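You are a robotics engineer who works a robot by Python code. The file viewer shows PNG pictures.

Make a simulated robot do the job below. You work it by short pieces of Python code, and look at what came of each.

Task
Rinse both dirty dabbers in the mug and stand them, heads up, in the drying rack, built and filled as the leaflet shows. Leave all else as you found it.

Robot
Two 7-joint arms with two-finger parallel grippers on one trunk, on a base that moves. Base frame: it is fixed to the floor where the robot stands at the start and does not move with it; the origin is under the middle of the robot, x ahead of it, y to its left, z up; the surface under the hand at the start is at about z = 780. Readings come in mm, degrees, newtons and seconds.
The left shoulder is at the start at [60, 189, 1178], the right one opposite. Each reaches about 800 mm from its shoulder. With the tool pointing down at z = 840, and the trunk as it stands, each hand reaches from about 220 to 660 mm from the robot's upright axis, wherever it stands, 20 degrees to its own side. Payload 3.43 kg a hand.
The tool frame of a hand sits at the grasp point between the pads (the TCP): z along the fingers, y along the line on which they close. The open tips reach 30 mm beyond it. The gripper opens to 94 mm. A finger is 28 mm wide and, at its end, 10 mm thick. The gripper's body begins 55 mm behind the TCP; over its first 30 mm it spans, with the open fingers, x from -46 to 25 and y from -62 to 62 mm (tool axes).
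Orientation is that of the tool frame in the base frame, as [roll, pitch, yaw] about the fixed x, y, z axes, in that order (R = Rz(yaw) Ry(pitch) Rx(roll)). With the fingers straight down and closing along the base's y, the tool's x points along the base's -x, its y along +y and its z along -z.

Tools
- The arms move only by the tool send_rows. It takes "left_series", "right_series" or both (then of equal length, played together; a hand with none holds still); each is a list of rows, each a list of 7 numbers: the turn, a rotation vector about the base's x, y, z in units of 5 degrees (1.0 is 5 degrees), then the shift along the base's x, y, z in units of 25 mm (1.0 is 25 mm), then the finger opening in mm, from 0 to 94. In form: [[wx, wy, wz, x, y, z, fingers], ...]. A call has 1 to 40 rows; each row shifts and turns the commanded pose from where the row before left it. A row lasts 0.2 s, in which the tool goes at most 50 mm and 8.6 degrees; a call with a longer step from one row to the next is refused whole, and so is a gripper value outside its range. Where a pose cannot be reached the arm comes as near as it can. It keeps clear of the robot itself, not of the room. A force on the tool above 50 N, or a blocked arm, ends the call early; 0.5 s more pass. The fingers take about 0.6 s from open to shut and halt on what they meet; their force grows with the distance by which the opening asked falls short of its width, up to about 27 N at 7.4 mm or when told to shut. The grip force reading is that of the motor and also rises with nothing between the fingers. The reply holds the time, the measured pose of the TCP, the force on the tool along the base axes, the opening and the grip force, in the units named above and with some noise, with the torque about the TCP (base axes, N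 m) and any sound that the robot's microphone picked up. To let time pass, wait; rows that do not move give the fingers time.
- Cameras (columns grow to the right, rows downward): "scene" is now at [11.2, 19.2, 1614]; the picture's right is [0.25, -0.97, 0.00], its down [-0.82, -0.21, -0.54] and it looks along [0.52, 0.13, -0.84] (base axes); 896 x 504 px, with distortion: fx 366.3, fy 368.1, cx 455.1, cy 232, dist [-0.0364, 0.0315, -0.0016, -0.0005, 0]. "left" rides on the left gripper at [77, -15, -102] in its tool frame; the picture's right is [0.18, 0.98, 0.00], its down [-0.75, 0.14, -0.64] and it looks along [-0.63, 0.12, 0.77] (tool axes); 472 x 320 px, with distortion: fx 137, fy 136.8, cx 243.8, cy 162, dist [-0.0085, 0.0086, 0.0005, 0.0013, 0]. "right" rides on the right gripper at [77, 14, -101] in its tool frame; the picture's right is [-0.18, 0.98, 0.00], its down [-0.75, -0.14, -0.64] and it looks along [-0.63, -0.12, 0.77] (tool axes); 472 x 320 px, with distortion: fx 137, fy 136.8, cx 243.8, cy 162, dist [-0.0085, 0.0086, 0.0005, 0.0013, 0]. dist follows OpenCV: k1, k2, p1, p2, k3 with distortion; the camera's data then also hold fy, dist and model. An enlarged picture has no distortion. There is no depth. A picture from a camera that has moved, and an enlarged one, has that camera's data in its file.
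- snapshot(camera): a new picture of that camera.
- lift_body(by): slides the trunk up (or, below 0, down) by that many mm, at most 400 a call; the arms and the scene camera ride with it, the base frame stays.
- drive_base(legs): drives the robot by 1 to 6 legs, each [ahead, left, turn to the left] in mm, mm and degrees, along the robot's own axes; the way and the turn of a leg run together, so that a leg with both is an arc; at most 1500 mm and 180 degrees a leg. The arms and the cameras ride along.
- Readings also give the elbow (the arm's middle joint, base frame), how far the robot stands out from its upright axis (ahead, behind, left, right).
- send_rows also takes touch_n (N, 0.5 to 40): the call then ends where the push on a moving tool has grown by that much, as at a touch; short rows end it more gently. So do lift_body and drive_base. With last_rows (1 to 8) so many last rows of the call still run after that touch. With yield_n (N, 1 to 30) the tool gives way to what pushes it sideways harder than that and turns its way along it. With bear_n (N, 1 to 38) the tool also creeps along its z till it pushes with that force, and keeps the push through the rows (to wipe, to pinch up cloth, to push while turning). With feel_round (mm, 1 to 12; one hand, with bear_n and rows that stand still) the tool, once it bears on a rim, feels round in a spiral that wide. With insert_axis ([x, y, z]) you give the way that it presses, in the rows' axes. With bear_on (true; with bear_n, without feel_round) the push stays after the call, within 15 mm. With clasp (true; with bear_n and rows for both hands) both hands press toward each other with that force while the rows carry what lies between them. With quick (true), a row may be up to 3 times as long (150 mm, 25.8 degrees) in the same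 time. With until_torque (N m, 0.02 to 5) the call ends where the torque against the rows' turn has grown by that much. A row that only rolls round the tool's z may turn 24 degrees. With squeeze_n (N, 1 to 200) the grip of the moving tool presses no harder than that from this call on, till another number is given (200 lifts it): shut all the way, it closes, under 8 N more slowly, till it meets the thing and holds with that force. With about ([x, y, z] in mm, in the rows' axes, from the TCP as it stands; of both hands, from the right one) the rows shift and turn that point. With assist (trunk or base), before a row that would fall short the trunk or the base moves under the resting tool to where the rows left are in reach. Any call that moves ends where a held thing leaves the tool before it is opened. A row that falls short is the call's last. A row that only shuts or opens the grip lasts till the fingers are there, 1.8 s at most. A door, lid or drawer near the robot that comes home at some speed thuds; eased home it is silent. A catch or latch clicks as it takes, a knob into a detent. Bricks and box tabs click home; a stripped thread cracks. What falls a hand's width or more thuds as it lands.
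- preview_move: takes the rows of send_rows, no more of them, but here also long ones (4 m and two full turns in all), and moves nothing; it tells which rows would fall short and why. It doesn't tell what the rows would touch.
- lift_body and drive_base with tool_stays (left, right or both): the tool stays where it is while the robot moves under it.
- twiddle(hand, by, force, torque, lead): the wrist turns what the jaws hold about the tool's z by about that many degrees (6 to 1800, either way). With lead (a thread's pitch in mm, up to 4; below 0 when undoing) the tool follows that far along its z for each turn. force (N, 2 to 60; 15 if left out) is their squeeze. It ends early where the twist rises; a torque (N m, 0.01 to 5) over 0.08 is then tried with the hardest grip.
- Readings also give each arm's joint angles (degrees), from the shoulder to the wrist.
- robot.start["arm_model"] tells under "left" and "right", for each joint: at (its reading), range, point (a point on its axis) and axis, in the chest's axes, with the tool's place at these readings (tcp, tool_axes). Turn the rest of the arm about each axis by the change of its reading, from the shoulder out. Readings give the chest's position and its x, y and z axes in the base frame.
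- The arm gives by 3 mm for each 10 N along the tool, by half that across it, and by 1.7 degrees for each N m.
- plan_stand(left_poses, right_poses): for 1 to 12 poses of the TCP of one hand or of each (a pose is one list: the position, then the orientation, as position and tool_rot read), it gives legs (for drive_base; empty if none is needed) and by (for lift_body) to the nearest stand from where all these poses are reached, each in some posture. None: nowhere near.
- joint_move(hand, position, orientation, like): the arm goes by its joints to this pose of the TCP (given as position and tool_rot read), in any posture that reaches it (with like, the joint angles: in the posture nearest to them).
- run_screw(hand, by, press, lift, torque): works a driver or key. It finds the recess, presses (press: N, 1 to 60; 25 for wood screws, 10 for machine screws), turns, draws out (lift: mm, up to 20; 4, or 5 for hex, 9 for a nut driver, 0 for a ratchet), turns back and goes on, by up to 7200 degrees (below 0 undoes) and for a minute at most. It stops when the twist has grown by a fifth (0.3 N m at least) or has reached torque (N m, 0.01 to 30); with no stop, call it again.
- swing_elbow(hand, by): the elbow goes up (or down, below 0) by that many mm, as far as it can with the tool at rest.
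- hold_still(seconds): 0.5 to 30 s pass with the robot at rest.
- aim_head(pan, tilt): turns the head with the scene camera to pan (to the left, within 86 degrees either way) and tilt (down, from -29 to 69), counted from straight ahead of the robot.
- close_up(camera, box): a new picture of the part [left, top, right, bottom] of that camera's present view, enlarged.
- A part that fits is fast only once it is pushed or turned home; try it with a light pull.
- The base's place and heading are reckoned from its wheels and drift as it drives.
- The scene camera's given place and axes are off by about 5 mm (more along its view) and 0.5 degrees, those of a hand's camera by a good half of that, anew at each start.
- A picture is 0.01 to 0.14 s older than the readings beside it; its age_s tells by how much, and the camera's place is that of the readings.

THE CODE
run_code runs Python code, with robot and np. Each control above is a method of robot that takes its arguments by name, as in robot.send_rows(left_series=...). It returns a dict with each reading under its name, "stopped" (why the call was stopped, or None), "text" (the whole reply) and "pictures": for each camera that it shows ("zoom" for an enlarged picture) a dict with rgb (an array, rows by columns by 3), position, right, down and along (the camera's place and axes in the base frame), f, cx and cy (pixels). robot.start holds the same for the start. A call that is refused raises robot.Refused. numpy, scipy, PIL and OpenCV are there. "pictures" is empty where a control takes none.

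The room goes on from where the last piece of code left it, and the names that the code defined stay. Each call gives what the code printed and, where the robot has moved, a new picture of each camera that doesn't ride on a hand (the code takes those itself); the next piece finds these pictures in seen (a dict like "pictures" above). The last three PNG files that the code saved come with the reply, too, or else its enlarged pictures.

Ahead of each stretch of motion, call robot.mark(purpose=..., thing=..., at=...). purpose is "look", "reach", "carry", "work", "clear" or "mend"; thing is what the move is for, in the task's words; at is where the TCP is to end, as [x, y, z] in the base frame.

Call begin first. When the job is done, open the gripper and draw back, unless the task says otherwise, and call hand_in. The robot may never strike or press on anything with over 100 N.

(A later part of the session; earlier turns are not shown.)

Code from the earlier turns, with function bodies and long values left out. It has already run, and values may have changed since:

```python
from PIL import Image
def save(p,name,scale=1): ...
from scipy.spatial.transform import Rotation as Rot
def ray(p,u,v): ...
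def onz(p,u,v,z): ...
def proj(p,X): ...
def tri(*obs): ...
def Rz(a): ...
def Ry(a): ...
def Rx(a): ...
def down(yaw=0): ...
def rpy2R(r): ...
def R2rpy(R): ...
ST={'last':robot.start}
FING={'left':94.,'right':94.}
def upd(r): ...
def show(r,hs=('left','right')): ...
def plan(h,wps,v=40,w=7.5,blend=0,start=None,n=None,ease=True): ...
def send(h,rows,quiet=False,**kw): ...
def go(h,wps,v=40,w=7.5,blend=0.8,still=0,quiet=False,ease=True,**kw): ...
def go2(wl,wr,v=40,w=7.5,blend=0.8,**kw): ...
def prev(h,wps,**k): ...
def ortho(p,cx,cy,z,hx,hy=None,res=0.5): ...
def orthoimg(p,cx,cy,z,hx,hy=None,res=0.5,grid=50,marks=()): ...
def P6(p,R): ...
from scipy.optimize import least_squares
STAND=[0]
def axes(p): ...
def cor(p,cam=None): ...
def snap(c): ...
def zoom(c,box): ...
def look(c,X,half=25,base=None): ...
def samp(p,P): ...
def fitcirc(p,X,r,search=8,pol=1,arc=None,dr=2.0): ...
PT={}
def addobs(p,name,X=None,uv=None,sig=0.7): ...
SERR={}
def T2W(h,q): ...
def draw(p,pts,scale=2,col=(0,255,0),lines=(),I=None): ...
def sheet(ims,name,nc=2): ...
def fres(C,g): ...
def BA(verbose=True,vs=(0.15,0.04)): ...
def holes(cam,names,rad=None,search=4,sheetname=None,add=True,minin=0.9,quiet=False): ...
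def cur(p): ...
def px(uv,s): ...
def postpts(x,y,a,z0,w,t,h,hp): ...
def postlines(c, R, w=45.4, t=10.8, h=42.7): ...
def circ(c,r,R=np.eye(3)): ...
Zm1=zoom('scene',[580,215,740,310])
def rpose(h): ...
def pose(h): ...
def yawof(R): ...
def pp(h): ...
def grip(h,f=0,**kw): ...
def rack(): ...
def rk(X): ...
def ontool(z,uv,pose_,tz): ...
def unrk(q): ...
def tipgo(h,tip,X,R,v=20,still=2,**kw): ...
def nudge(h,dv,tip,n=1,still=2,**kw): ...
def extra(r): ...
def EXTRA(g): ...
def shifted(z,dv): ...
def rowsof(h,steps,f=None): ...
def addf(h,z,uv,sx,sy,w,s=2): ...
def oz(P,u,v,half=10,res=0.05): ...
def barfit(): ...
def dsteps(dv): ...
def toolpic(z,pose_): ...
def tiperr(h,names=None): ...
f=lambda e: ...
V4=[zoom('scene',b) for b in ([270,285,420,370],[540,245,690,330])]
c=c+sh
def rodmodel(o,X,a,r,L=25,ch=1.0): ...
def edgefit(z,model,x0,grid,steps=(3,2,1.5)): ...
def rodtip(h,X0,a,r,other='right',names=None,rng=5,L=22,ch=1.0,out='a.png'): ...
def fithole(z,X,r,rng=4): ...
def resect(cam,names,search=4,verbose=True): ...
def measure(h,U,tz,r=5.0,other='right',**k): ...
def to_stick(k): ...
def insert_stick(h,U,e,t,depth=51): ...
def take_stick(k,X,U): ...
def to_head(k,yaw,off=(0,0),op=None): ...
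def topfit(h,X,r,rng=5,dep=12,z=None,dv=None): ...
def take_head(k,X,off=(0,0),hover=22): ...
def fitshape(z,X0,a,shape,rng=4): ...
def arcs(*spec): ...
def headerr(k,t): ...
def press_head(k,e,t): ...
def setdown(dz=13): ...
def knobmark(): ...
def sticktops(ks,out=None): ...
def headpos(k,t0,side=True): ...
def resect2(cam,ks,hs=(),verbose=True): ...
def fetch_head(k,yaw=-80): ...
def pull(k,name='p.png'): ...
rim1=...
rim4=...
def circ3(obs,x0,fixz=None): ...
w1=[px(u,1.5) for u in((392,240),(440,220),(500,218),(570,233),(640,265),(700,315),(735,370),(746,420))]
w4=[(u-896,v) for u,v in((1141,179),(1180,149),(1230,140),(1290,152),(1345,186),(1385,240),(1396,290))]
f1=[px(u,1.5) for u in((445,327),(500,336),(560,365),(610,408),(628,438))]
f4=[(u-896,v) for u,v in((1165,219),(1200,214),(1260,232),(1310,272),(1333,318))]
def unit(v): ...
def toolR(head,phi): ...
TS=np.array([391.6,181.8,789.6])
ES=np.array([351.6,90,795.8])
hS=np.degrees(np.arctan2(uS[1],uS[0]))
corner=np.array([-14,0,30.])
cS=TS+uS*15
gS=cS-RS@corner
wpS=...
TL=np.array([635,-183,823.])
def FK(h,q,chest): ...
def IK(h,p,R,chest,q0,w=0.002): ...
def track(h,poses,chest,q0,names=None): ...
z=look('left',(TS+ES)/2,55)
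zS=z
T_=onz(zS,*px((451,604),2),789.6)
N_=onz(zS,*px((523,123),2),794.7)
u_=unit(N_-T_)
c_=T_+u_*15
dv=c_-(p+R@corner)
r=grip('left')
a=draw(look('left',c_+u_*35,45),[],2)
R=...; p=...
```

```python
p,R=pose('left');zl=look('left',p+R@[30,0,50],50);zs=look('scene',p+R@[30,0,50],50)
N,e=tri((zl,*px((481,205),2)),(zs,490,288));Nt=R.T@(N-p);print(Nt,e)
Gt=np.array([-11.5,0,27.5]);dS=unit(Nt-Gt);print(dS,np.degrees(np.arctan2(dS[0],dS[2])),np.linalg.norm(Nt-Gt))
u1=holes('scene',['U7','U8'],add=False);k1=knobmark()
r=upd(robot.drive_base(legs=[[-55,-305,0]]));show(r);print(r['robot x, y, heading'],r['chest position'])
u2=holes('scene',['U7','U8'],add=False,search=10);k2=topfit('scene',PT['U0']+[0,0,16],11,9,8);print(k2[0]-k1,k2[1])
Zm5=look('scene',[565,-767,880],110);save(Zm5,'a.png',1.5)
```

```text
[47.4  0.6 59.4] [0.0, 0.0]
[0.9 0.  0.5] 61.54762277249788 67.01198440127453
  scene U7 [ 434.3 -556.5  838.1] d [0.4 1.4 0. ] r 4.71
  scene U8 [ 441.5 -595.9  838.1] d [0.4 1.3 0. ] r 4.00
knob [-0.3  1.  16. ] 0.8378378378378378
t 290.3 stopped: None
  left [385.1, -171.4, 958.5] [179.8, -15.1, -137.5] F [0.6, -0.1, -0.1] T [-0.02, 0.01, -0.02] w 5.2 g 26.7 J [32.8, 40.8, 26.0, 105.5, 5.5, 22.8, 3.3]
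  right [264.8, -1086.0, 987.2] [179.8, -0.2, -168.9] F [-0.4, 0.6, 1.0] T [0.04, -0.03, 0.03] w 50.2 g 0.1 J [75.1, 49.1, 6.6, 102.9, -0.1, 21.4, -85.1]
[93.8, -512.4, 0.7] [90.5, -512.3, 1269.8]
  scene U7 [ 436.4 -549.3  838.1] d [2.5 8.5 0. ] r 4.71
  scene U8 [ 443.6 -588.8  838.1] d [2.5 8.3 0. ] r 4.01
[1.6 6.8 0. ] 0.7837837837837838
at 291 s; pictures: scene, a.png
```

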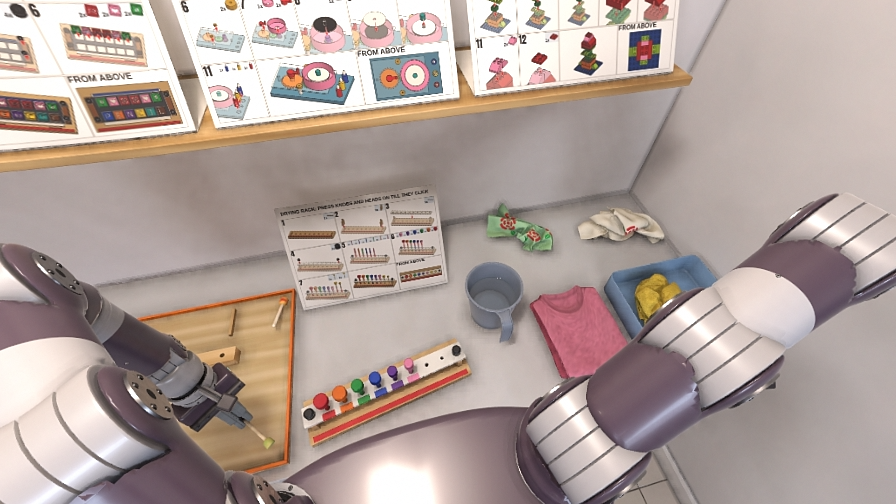

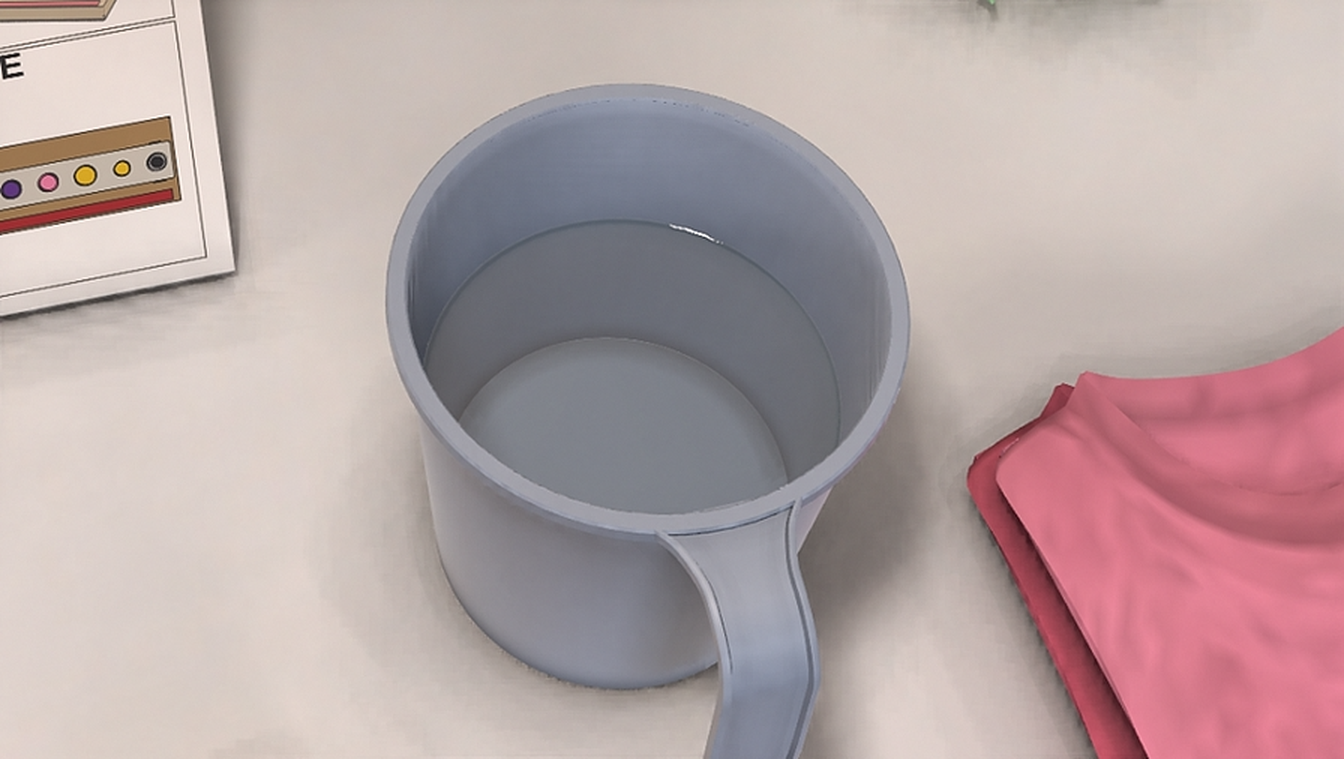

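```python
sh=np.array([1.9,7.0,0]);SERR[0]=SERR[0]+sh;SERR[1]=SERR[1]+sh;SERR[2]=sh.copy();STAND[0]=3;Zm5['stand']=3
for n in PT: PT[n]=PT[n]+sh
for n in u2: PT[n]=u2[n]
c=c+sh+[0.3,1.2,0];TL=TL+sh
m1=cur(Zm1);m4=cur(V4[1]);m5=cur(Zm5);q=lambda L:[px(u,1.5) for u in L]
rim5=q(((407,290),(430,205),(510,130),(630,99),(750,122),(850,205),(891,310),(870,405),(800,478),(680,513),(560,492),(460,420)))
w5=q(((425,360),(460,290),(530,238),(610,220),(700,235),(780,290),(830,370),(840,430)));f5=q(((462,415),(520,356),(605,337),(690,357),(760,415),(786,475)))
def f(x):
    r=[]
    for k,obs in enumerate(([(m1,rim1),(m4,rim4),(m5,rim5)],[(m1,w1),(m4,w4),(m5,w5)],[(m1,f1),(m4,f4),(m5,f5)])):
        r+=[np.linalg.norm(onz(p,u,v,x[2+2*k])[:2]-x[:2])-x[3+2*k] for p,us in obs for u,v in us]
    return np.array(r)
s=least_squares(f,[567,-760,915,66,858,60,790,52],loss='soft_l1');print(s.x,np.abs(s.fun).max());MUG=s.x[:2];MG=s.x
```

```text
[ 563.3 -753.9  919.2   68.2  865.1   61.2  815.1   51.2] 2.9065468965897026
at 291 s; pictures: none, as the robot has not moved
```

```python
RM=toolR(134,-32);inw=np.array([np.cos(np.radians(134)),np.sin(np.radians(134)),0]);Ht=Gt+75*dS
Hgoal=np.array([MUG[0],MUG[1],843])+14*inw;gM=Hgoal-RM@Ht;print(gM)
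wp=[([470,-300,1020],toolR(-180,-5)),([gM[0]-30,gM[1]+60,1040],RM),(gM+[0,0,105],None)]
prev('left',wp+[(gM,None),(gM-22*inw,None)])
```

```text
[ 561.9 -753.4  925.5]
every row is in reach
at 291 s; pictures: scene
```

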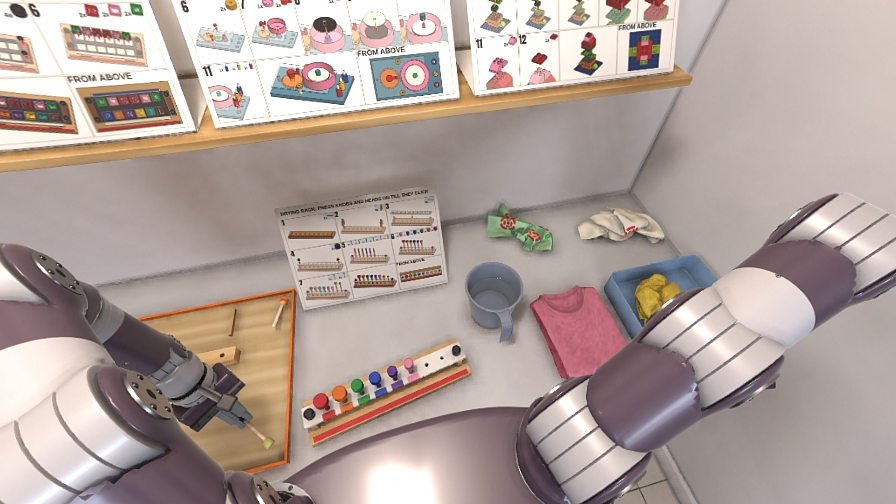

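```python
go('left',wp,still=1);p,R=pose('left')
b=snap('left');L=[circ([MUG[0],MUG[1],MG[2]],MG[3]),circ([MUG[0],MUG[1],MG[4]],MG[5])]
z=look('left',[MUG[0],MUG[1],900],85);sheet([draw(z,[p+R@Ht,Hgoal],2,lines=L),draw(b,[],2)],'a.png')
```

```text
t 295.0 stopped: None
  left [562.5, -753.5, 1031.1] [-179.9, 31.9, 134.0] F [0.0, 0.4, -0.6] T [0.04, 0.01, -0.03] w 5.2 g 26.8 J [-47.1, 55.2, 11.2, 74.2, 0.9, 7.5, -0.8]
  > left joints allow a turn about the tool's z of: [180.0, -180.0]
at 295 s; pictures: scene, a.png
```

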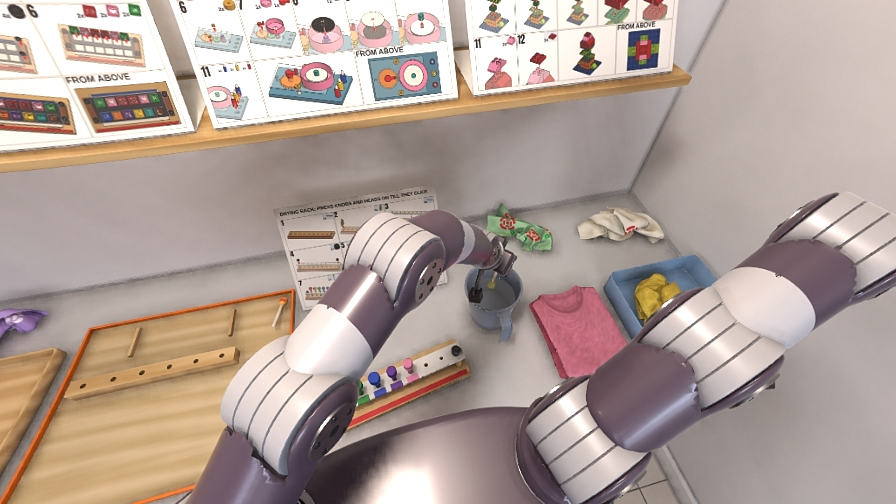

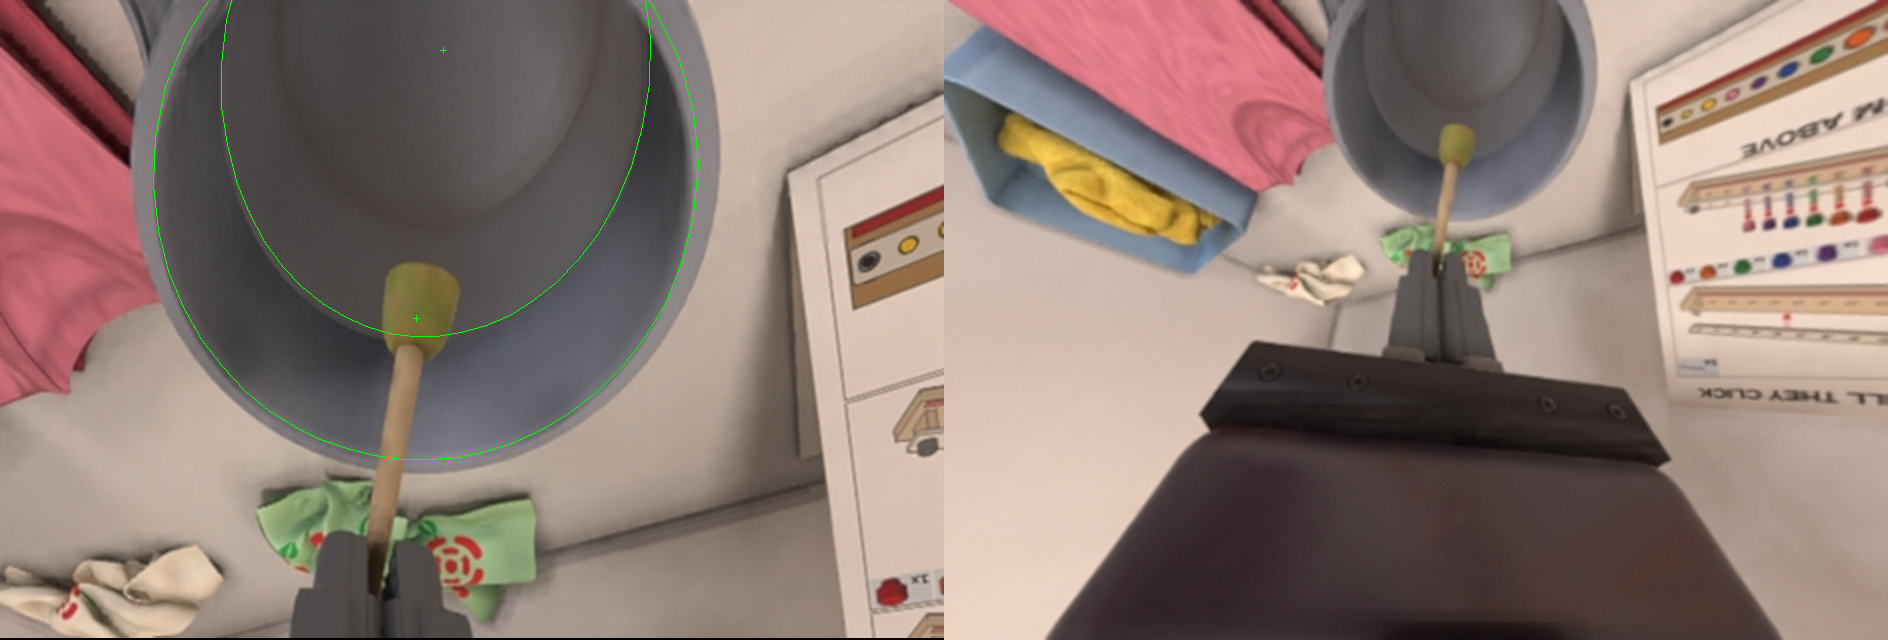

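```python
def headpic(h,t,half=16):
    p,R=pose(h);z=look(h,p+R@t,half);uv=proj(z,p+R@t).astype(int);col=z['rgb'][uv[1]-15:uv[1]+15,uv[0]-15:uv[0]+15].reshape(-1,3).mean(0);print('head colour',col);return draw(z,[],1.3)
def swish(h,n=4,rad=20,per=6,first=[]):
    P=[np.zeros(3)]+[np.array([np.cos(a),np.sin(a),0])*rad for a in np.arange(n*per+1)*2*np.pi/per]+[np.zeros(3)]
    rows=first+[[0,0,0]+[float(x) for x in (b-a)/25]+[FING[h]] for a,b in zip(P,P[1:])];return send(h,rows)
ims=[headpic('left',Ht)]
robot.mark(purpose='work',thing='rinse the small dabber in the mug',at=[float(x) for x in gM])
swish('left',4,first=plan('left',[(gM,RM)],v=30))
ims.append(headpic('left',Ht));ims.append(draw(look('scene',[MUG[0],MUG[1],880],90),[],0.8));sheet(ims,'a.png',3)
```

```text
head colour [111.  103.6  51.8]
t 302.9 stopped: None
  left [564.5, -754.1, 926.2] [-179.9, 31.8, 134.0] F [-0.8, 0.0, -0.6] T [-0.01, -0.03, -0.04] w 5.2 g 27.0 J [-46.8, 60.2, 41.5, 36.8, 1.3, 9.5, -1.4]
  > left joints allow a turn about the tool's z of: [170.0, -170.0]
head colour [77.1 73.  73.9]
at 303 s; pictures: scene
```

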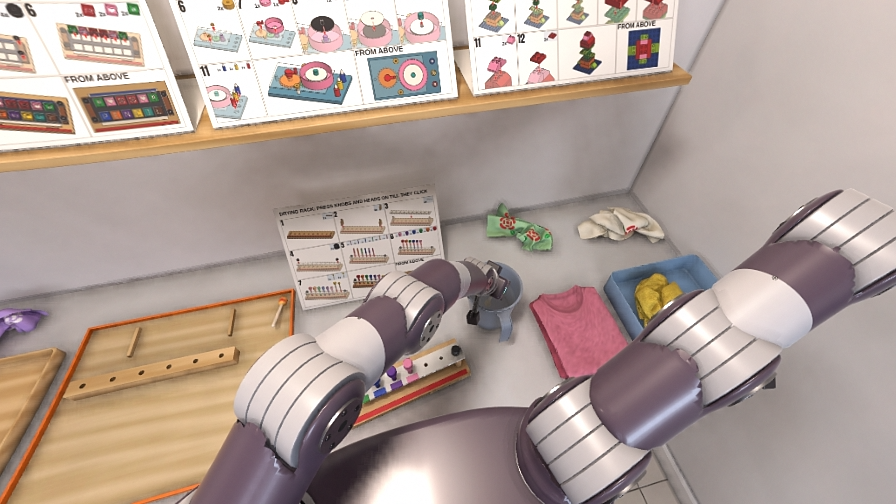

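View /workdir/runs/start0/a.png

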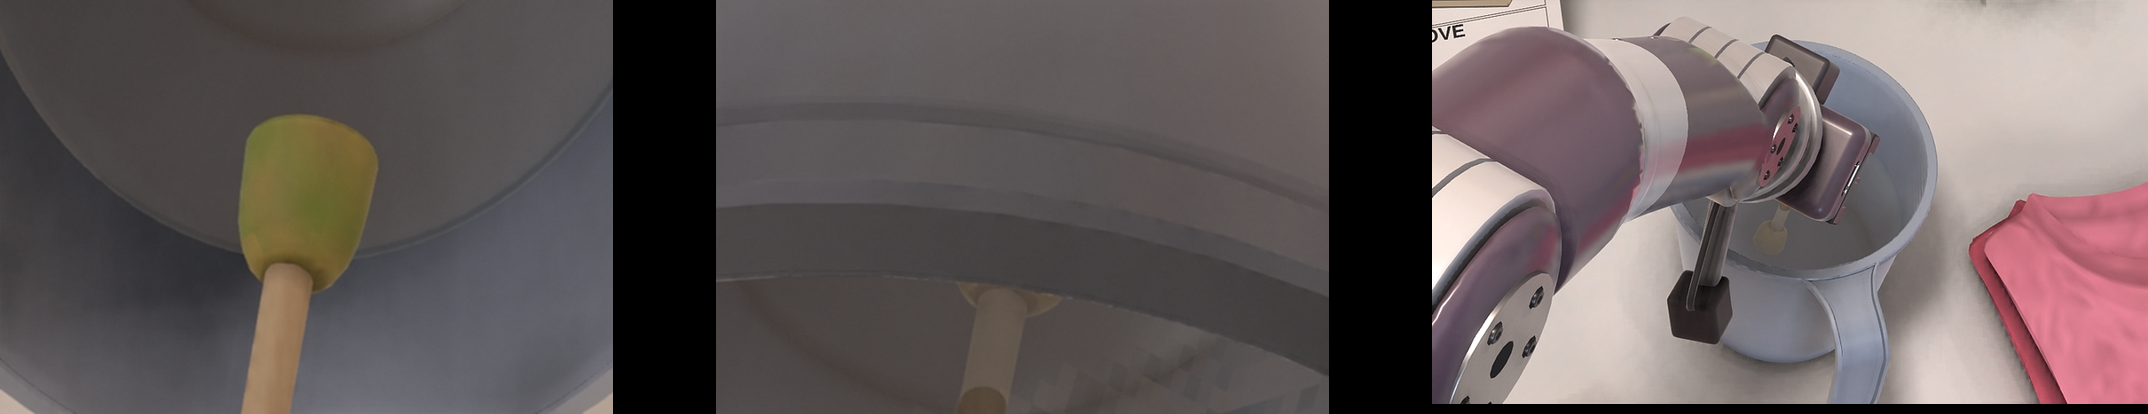

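```python
p,R=pose('left');z=look('scene',p+R@Ht,10);uv=proj(z,p+R@Ht)
I=Image.fromarray(z['rgb']).crop((uv[0]-70,uv[1]-70,uv[0]+70,uv[1]+50)).resize((840,720),Image.LANCZOS);I.save('a.png')
u,v=uv.astype(int);print(z['rgb'][v-5:v+8,u-8:u+8].reshape(-1,3).mean(0),z['rgb'][v-5:v+8,u+30:u+45].reshape(-1,3).mean(0))
```

```text
[101.2  91.7  80.2] [88.6 85.4 87.1]
at 303 s; pictures: a.png
```

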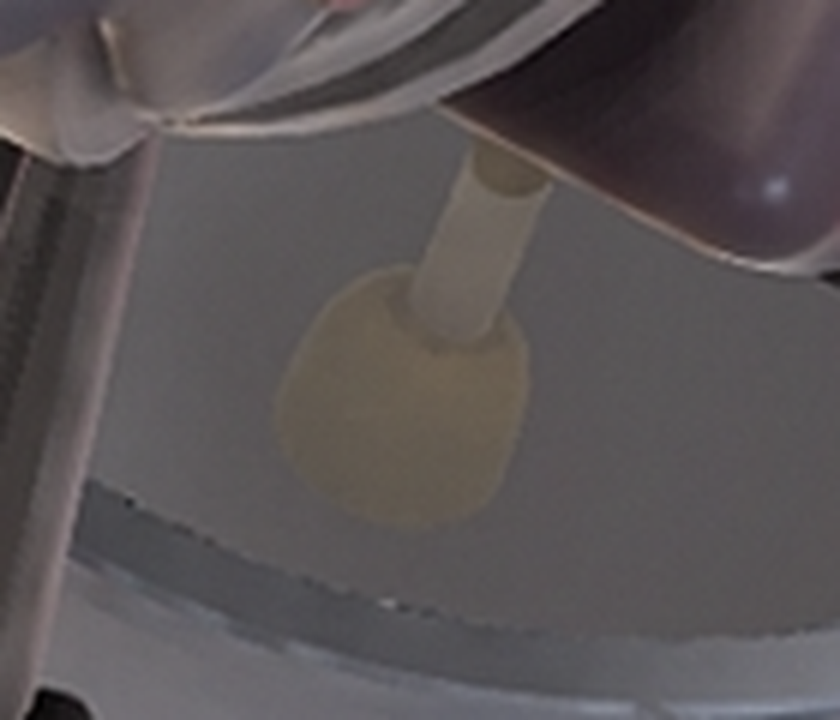

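```python
def swish(h,n=4,rad=20,per=6,first=[],last=[]):
    P=[np.zeros(3)]+[np.array([np.cos(a),np.sin(a),0])*rad for a in np.arange(n*per+1)*2*np.pi/per]+[np.zeros(3)]
    rows=first+[[0,0,0]+[float(x) for x in (b-a)/25]+[FING[h]] for a,b in zip(P,P[1:])]+last;return send(h,rows)
swish('left',3,last=rowsof('left',[([0,0,60],3),([0,0,35],2),([0,0,5],1)]))
r=upd(robot.hold_still(seconds=2));print(extra(r))
p,R=pose('left');sheet([headpic('left',Ht),draw(look('scene',p+R@Ht,20),[],1)],'a.png',2)
```

```text
t 308.5 stopped: None
  left [563.9, -754.1, 1025.8] [-179.9, 31.8, 134.0] F [0.2, 0.4, 0.6] T [-0.01, -0.01, -0.01] w 5.2 g 26.9 J [-46.9, 44.5, 39.0, 51.0, 0.8, 13.6, -0.8]
  > left joints allow a turn about the tool's z of: [170.0, -170.0]
[]
head colour [150.2 113.   61.1]
at 311 s; pictures: scene, a.png
```

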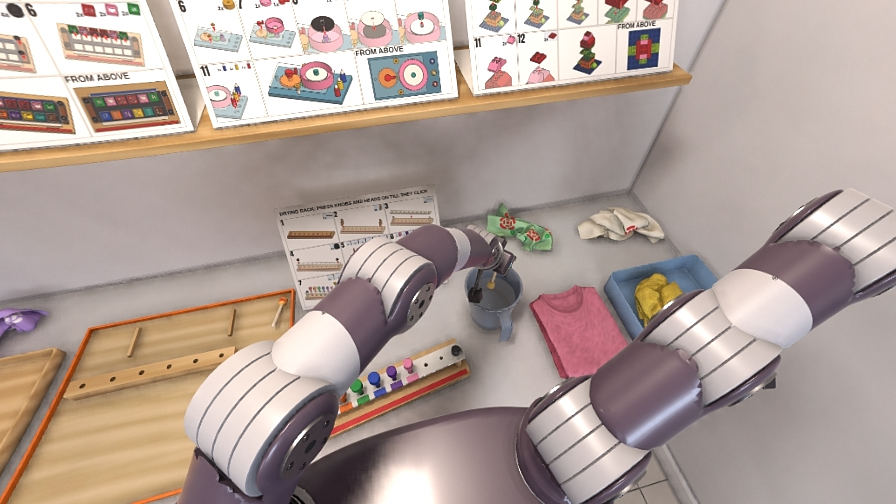

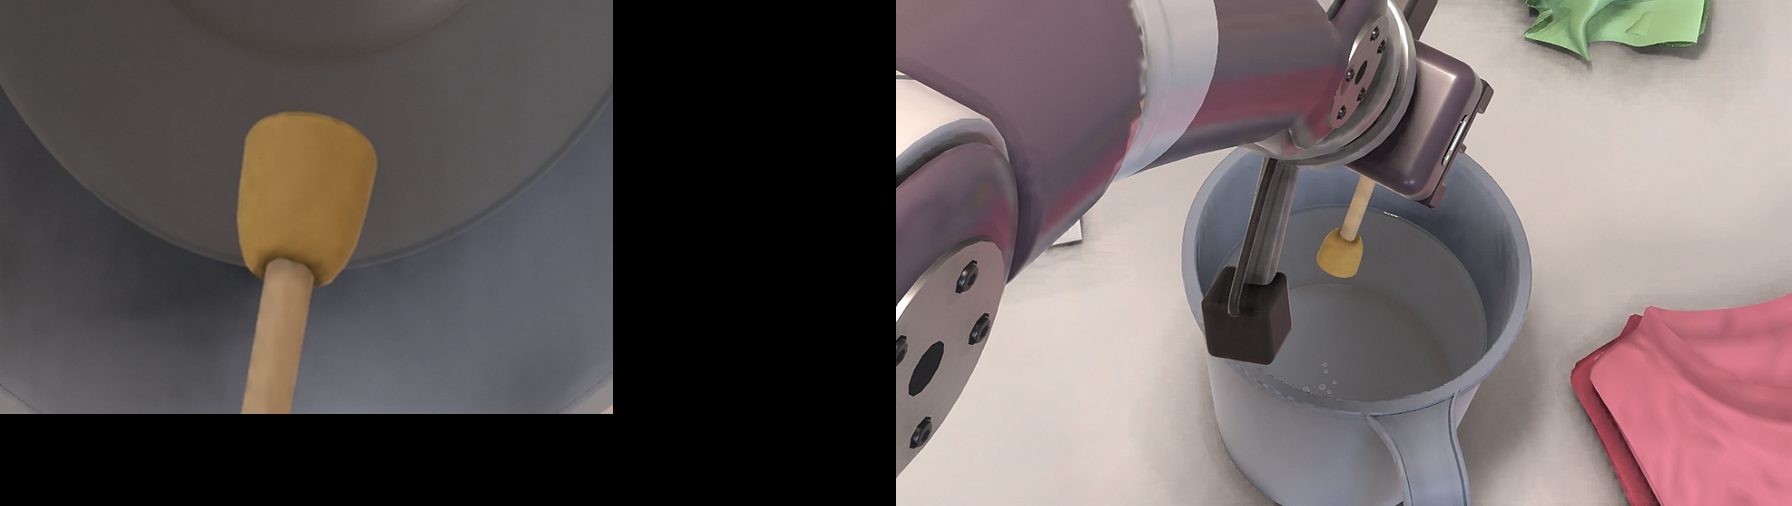

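```python
r=upd(robot.hold_still(seconds=4));print(extra(r))
p,R=pose('left');save(look('scene',[MUG[0],MUG[1],890],60),'a.png')
ch=np.array(r['chest position']);qR=np.array(r['right_joint angles']);qL=np.array(r['left_joint angles'])
def horizR(head,roll,pitch=0):
    """tool z level along heading; roll 0: camera on top, 90: camera to the left of the tool's way"""
    z=np.array([np.cos(np.radians(head))*np.cos(np.radians(pitch)),np.sin(np.radians(head))*np.cos(np.radians(pitch)),-np.sin(np.radians(pitch))])
    l=unit(np.cross([0,0,1],z));up=np.cross(z,l);x=np.cos(np.radians(roll))*up+np.sin(np.radians(roll))*l;return np.stack([x,np.cross(z,x),z],1)
HH=np.array([490,-530,1070.])
for hd in(80,70):
    RL_=toolR(hd-180,28.5);gL=HH-RL_@Ht;print('L',gL)
    track('left',[(gL,RL_)],ch,qL)
    for roll in(90,135,180):
        RR_=horizR(hd,roll);g=HH-RR_[:,2]*20
        q,e=IK('right',g,RR_,ch,np.array([0,45,30,90,-80,-80,100-(roll-90)]));print(hd,roll,np.round(q),round(e,2),'elbow',FK('right',q,ch)[2][3],'wrist',FK('right',q,ch)[2][5])
        track('right',[(np.array([443,-589,985.]),down(roll-80)),(np.array([443,-589,895.]),None if 0 else down(roll-80))],ch,q)
```

```text
[]
L [ 504.2 -453.3 1099.6]
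left 0 [-5.0, 13.0, 44.0, 88.0, 41.0, 46.0, 53.0] err 0.0 worst 0.0
80 90 [  9.  50.  38.  94. -89. -90.  88.] 0.0 elbow [ 425.9 -747.9 1341.5] wrist [ 451.  -751.6 1070. ]
right 0 [-21.0, 54.0, -12.0, 134.0, -161.0, -4.0, 172.0] err 3.9 worst 3.9
right 1 [-21.0, 49.0, 30.0, 102.0, -161.0, 0.0, 172.0] err 0.0 worst 0.0
80 135 [  9.  50.  38.  94. -89. -90.  43.] 0.0 elbow [ 425.9 -747.9 1341.5] wrist [ 451.  -751.6 1070. ]
right 0 [-21.0, 54.0, -12.0, 134.0, -164.0, -4.0, 130.0] err 3.5 worst 3.5
right 1 [-21.0, 49.0, 30.0, 102.0, -164.0, 0.0, 130.0] err 0.0 worst 0.0
80 180 [  9.  50.  38.  94. -89. -90.  -2.] 0.0 elbow [ 425.9 -747.9 1341.5] wrist [ 450.9 -751.6 1070. ]
right 0 [-21.0, 54.0, -12.0, 134.0, -164.0, -4.0, 85.0] err 3.5 worst 3.5
right 1 [-21.0, 49.0, 30.0, 102.0, -164.0, 0.0, 85.0] err 0.0 worst 0.0
L [ 517.3 -456.9 1099.6]
left 0 [-5.0, 19.0, 40.0, 81.0, 36.0, 53.0, 50.0] err 0.0 worst 0.0
70 90 [  8.  47.  43.  99. -78. -92.  81.] 0.0 elbow [ 420.2 -742.7 1342.6] wrist [ 413.1 -741.4 1070. ]
right 0 [-21.0, 54.0, -12.0, 134.0, -161.0, -4.0, 172.0] err 3.9 worst 3.9
right 1 [-21.0, 49.0, 30.0, 102.0, -161.0, 0.0, 172.0] err 0.0 worst 0.0
70 135 [  8.  47.  43.  99. -78. -92.  36.] 0.0 elbow [ 420.2 -742.7 1342.6] wrist [ 413.1 -741.4 1070. ]
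right 0 [-21.0, 54.0, -12.0, 134.0, -164.0, -4.0, 130.0] err 3.5 worst 3.5
right 1 [-21.0, 49.0, 30.0, 102.0, -164.0, 0.0, 130.0] err 0.0 worst 0.0
70 180 [  8.  47.  43.  99. -78. -92.  -9.] 0.0 elbow [ 420.2 -742.7 1342.6] wrist [ 413.1 -741.4 1070. ]
right 0 [-21.0, 54.0, -12.0, 134.0, -164.0, -4.0, 85.0] err 3.5 worst 3.5
right 1 [-21.0, 49.0, 30.0, 102.0, -164.0, 0.0, 85.0] err 0.0 worst 0.0
at 315 s; pictures: scene, a.png
```

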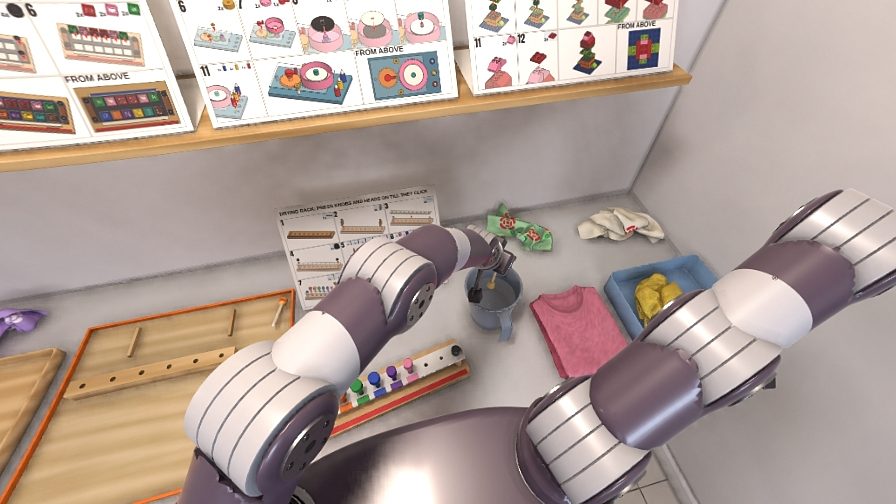

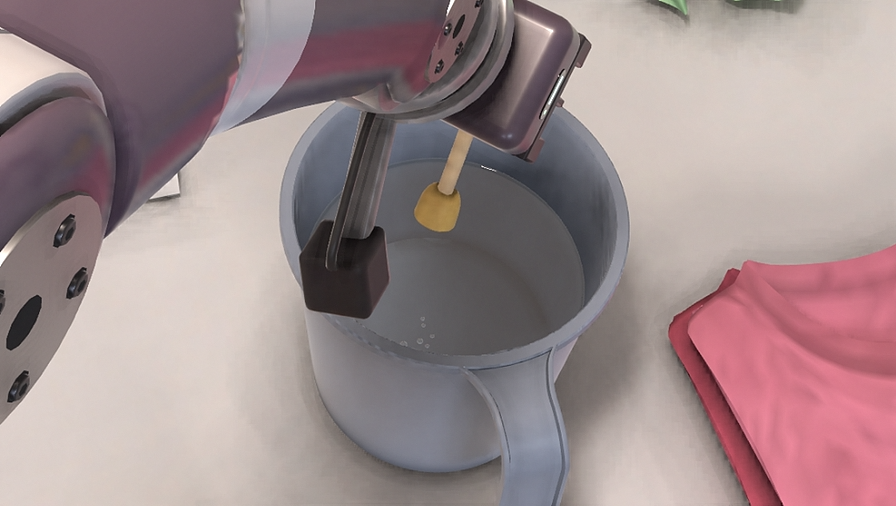

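```python
RLh=toolR(-100,28.5);gL=HH-RLh@Ht;RRh=horizR(80,90);zR=RRh[:,2]
p,R=pose('left');wp=[(p+[-5,15,45],None),(gL,RLh)]
t=robot.preview_move(left_series=plan('left',wp))['text'];print(t)
gpre=HH-zR*85;qh,e=IK('right',gpre,RRh,ch,np.array([10,45,30,95,-85,-88,88]));print(qh,e)
for a in np.linspace(0,1,9):
    P,Q,pts=FK('right',qR+(qh-qR)*a,ch);print(np.round(P),'tip',np.round(P+Q@[0,0,30]),'cam',np.round(P+Q@[77,14,-101]),'wrist',np.round(pts[5]))
if t.startswith('every'):
    robot.mark(purpose='carry',thing='small dabber, to the other hand',at=[float(x) for x in gL]);go('left',wp,still=1)
```

```text
every row is in reach
[  21.    52.    34.2   95.8 -101.1  -89.6   88.2] 1.8682879499465344e-05
[  252. -1090.   989.] tip [  252. -1090.   959.] cam [  174. -1090.  1090.] wrist [  252. -1090.  1194.]
[  304. -1107.   976.] tip [  306. -1113.   947.] cam [  221. -1085.  1071.] wrist [  294. -1069.  1177.]
[  378. -1102.   970.] tip [  384. -1111.   942.] cam [  280. -1069.  1045.] wrist [  332. -1042.  1161.]
[  458. -1063.   969.] tip [  471. -1071.   943.] cam [  344. -1035.  1018.] wrist [  366. -1011.  1144.]
[ 527. -989.  974.] tip [ 547. -991.  951.] cam [ 403. -975.  999.] wrist [ 393. -975. 1128.]
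[ 568. -889.  986.] tip [ 590. -882.  967.] cam [ 440. -893.  993.] wrist [ 415. -937. 1113.]
[ 571. -781. 1005.] tip [ 591. -764.  992.] cam [ 445. -805. 1007.] wrist [ 430. -897. 1098.]
[ 536. -683. 1034.] tip [ 550. -658. 1027.] cam [ 419. -735. 1040.] wrist [ 438. -856. 1084.]
[ 475. -614. 1070.] tip [ 480. -584. 1070.] cam [ 382. -700. 1084.] wrist [ 440. -816. 1070.]
t 319.3 stopped: None
  left [503.1, -452.1, 1101.1] [-179.9, -28.5, -100.0] F [0.1, -0.4, 0.0] T [-0.01, 0.01, -0.02] w 5.2 g 26.7 J [-6.1, 13.6, 42.7, 88.1, 41.3, 46.2, 53.2]
  > left joints allow a turn about the tool's z of: [230.0, -120.0]
at 320 s; pictures: scene
```

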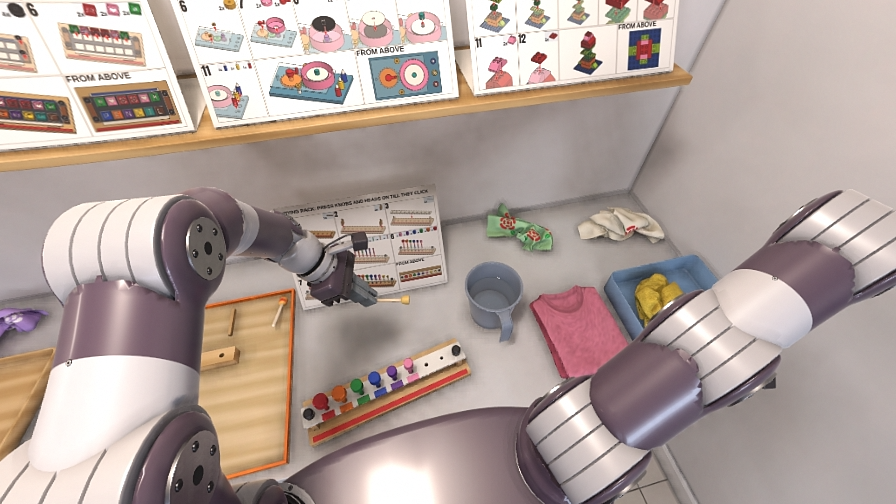

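```python
def jrows(h,qa,qb,n,f,lift=0):
    p,R=pose(h);P0,Q0,_=FK(h,qa,ch);P1,Q1,_=FK(h,qb,ch);rows=[];pp_,RR=p,R
    wt=np.ones(n);wt[0]=.5;wt[-1]=.3;wt[-2]=.7
    for a in np.cumsum(wt)/wt.sum():
        P,Q,_=FK(h,qa+(qb-qa)*a,ch);P=P+(p-P0)*(1-a)+[0,0,lift*np.sin(np.pi*a)];Q=Rot.from_rotvec(Rot.from_matrix(R@Q0.T).as_rotvec()*(1-a)).as_matrix()@Q
        rows.append([float(x) for x in np.r_[np.degrees(Rot.from_matrix(Q@RR.T).as_rotvec())/5,(P-pp_)/25,f]]);pp_,RR=P,Q
    a=np.array(rows);print('max step',np.linalg.norm(a[:,3:6],axis=1).max()*25,np.linalg.norm(a[:,:3],axis=1).max()*5);return rows
ch=np.array(ST['last']['chest position']);qR=np.array(ST['last']['right_joint angles'])
rows=jrows('right',qR,qh,24,40,25);t=robot.preview_move(right_series=rows)['text'];print(t)
robot.mark(purpose='reach',thing='head of the small dabber',at=[float(x) for x in HH-zR*20])
if t.startswith('every'): send('right',rows+[[0]*6+[40]])
else: r=upd(robot.joint_move(hand='right',position=[float(x) for x in gpre],orientation=[float(x) for x in R2rpy(RRh)],like=[float(x) for x in qh]));show(r)
pl,Rl=pose('left');Hc=pl+Rl@Ht
ZZ=[look('left',Hc-Rl@dS*15,35),look('right',Hc-Rl@dS*15,35),look('scene',Hc-Rl@dS*15,35)]
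pts=[pl+Rl@(Gt+dS*s) for s in(20,67,84)]
sheet([draw(ZZ[0],pts,2),draw(ZZ[1],pts,2),draw(ZZ[2],pts,1),draw(snap('right'),[],2)],'a.png')
```

```text
max step 39.1778334426349 11.499497294293722
right hand would fall short: row 17, 18, 19, 20, 21, 22, 23, 24 (row 17: joint 6 at its end (1 is at the shoulder); short by 9.0 mm and 3.0 degrees; another posture of the arm reaches the last pose; with assist the robot looks for a place from which the rows are in reach)
t 325.4 stopped: None
  left [503.9, -451.7, 1102.1] [-179.8, -28.5, -100.0] F [-0.3, 0.6, 0.4] T [0.01, -0.02, 0.02] w 5.2 g 26.9 J [-6.2, 13.2, 42.8, 88.5, 41.4, 46.1, 53.1]
  right [476.0, -613.2, 1070.2] [90.0, -0.3, 169.9] F [0.2, 0.9, -0.6] T [0.01, 0.02, -0.01] w 50.2 g 0.1 J [23.2, 68.4, 3.1, 116.4, -101.9, -88.4, 82.3]
at 325 s; pictures: scene, a.png
```

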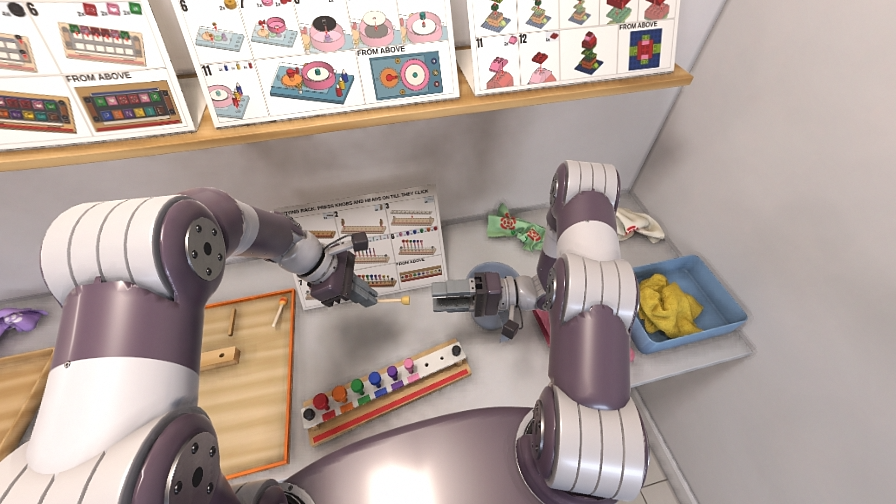

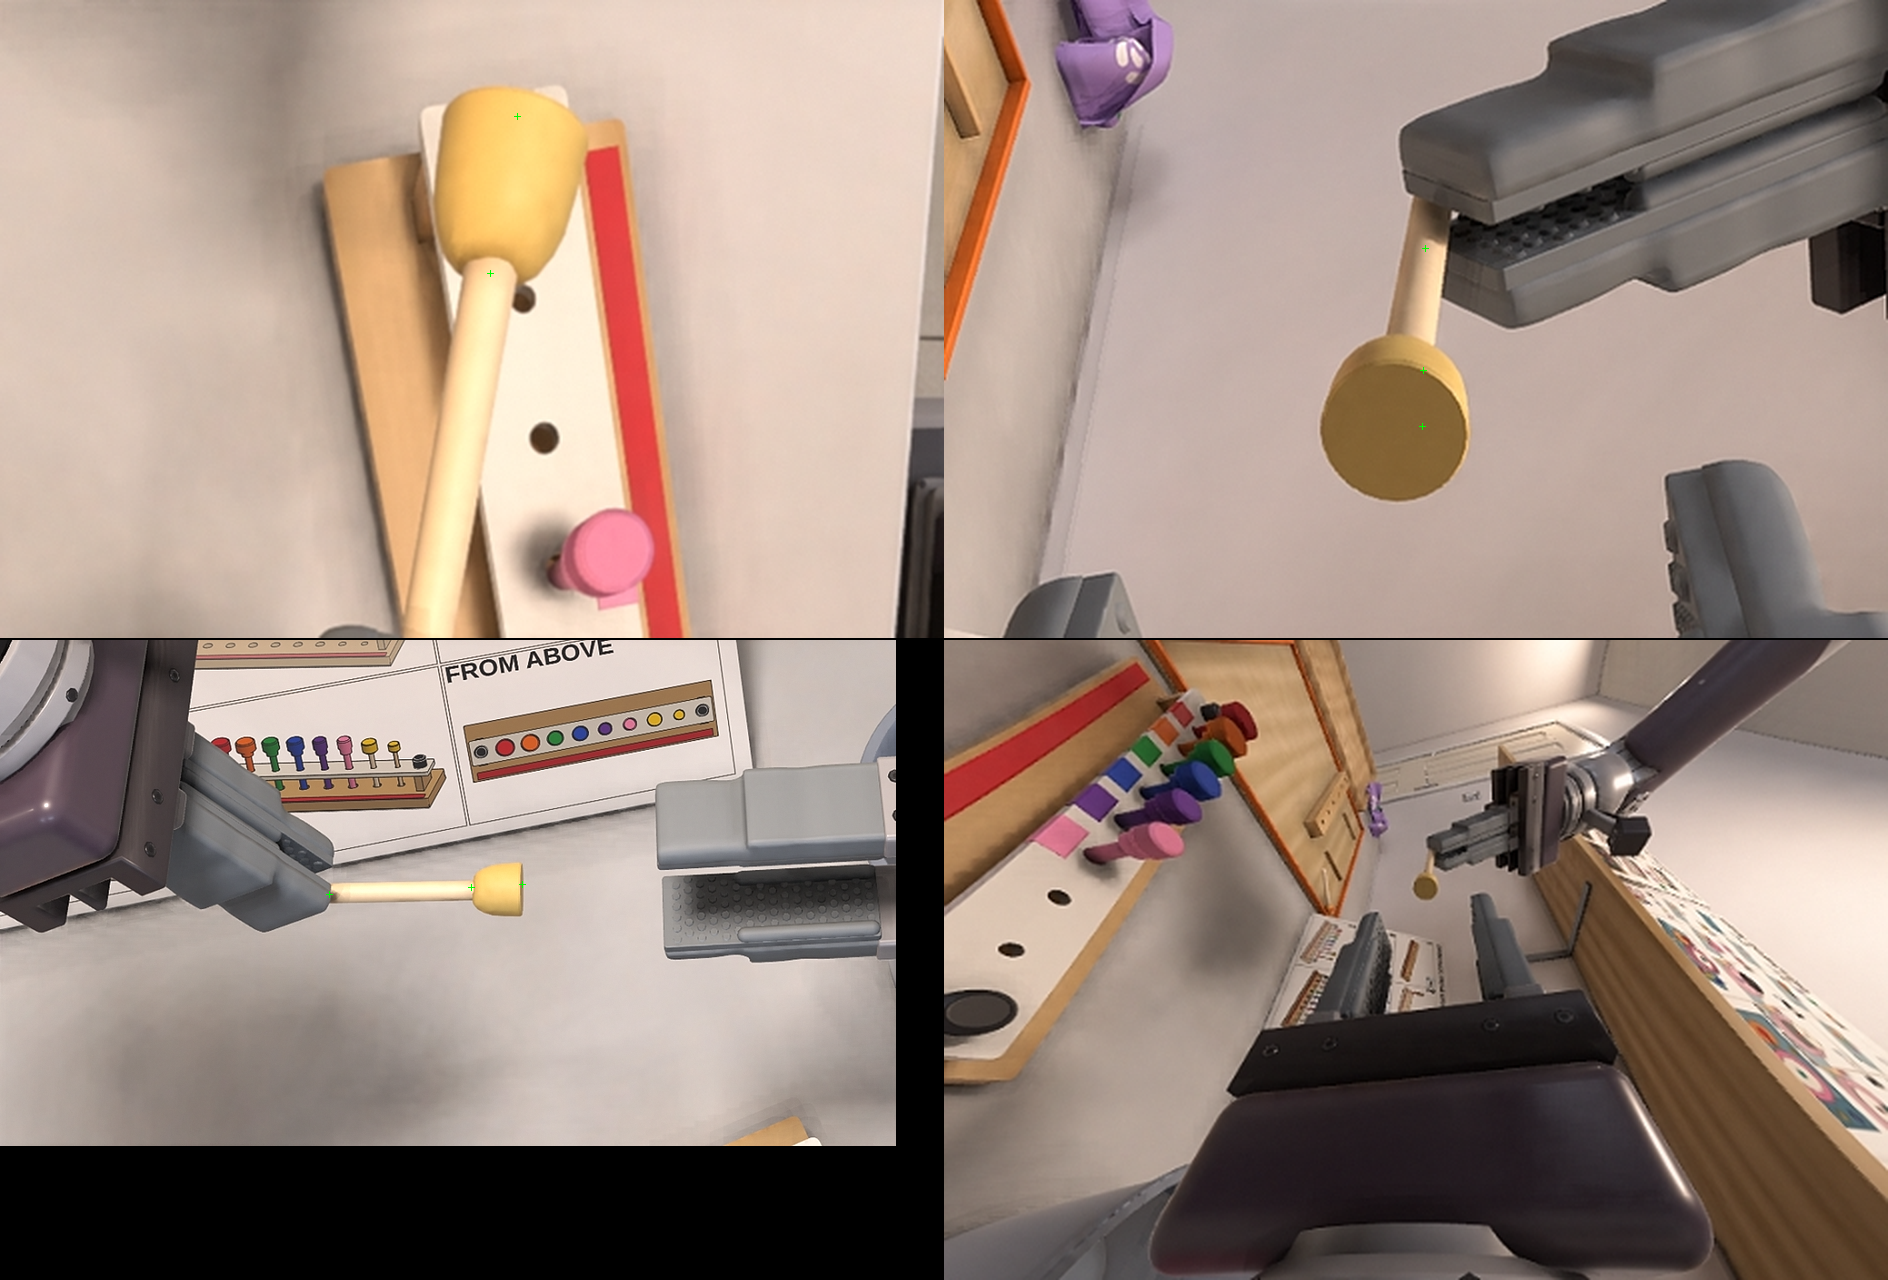

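```python
def plane(z,a,b):
    o,d1=ray(z,*a);_,d2=ray(z,*b);return unit(np.cross(d1,d2))
zL,zRr,zS_=ZZ;pr,Rr=pose('right')
E,e=tri((zRr,*px((451,430),2)),(zS_,521,249));print('end',E,e,'in right tool',Rr.T@(E-pr))
n1=plane(zRr,px((487,207),2),px((451,430),2));n2=plane(zS_,(332,253),(521,249));n3=plane(zL,px((433,600),2),px((490,265),2))
ax=np.linalg.svd(np.array([n1,n2,n3]))[2][-1];ax*=np.sign(ax@zR);print('axis',np.round(ax,3).tolist(),'in right tool deg',np.degrees(Rr.T@ax)[:2],np.degrees(np.array([n1,n2,n3])@ax))
o,d_=ray(zRr,*px((451,430),2));E2=o+d_*((E-o)@d_)
rv=np.cross(Rr[:,2],ax);Rg=Rot.from_rotvec(rv).as_matrix()@Rr;g=E2-ax*12;print(g)
prev('right',[(g-ax*30,Rg,34),(g,None,32)])
```

```text
end [ 486.5 -536.7 1067.4] [0.1, 0.1] in right tool [ 2.2 -2.5 77.4]
axis [0.182, 0.982, 0.05] in right tool deg [-0.3  2.8] [-0.1  0.2 -0.1]
[ 484.2 -548.5 1066.7]
every row is in reach
at 325 s; pictures: scene
```

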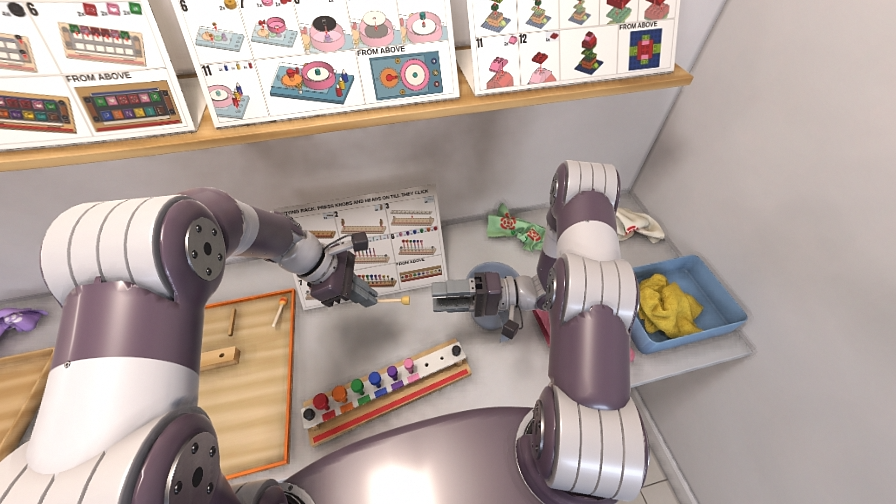

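```python
g=E2-ax*13
go('right',[(g-ax*32,Rg,34),(g,None,30)],v=20,still=2)
pr,Rr=pose('right');z=look('right',pr+Rr@[0,0,35],30)
Zg=z;sheet([draw(z,[pr+Rr@[0,0,s] for s in(13,30,50,70)],2,lines=[circ(pr+Rr@[0,0,13],9.5,Rr)]),draw(look('left',pr+Rr@[0,0,30],30),[],2)],'a.png')
```

```text
t 327.2 stopped: None
  right [485.7, -548.7, 1067.1] [87.1, -0.2, 169.7] F [0.5, 0.4, 0.0] T [0.02, -0.02, -0.02] w 30.2 g 0.0 J [11.0, 70.0, 4.7, 115.5, -90.2, -92.9, 79.9]
  > right joints allow a turn about the tool's z of: [90.0, -250.0]
at 327 s; pictures: scene, a.png
```

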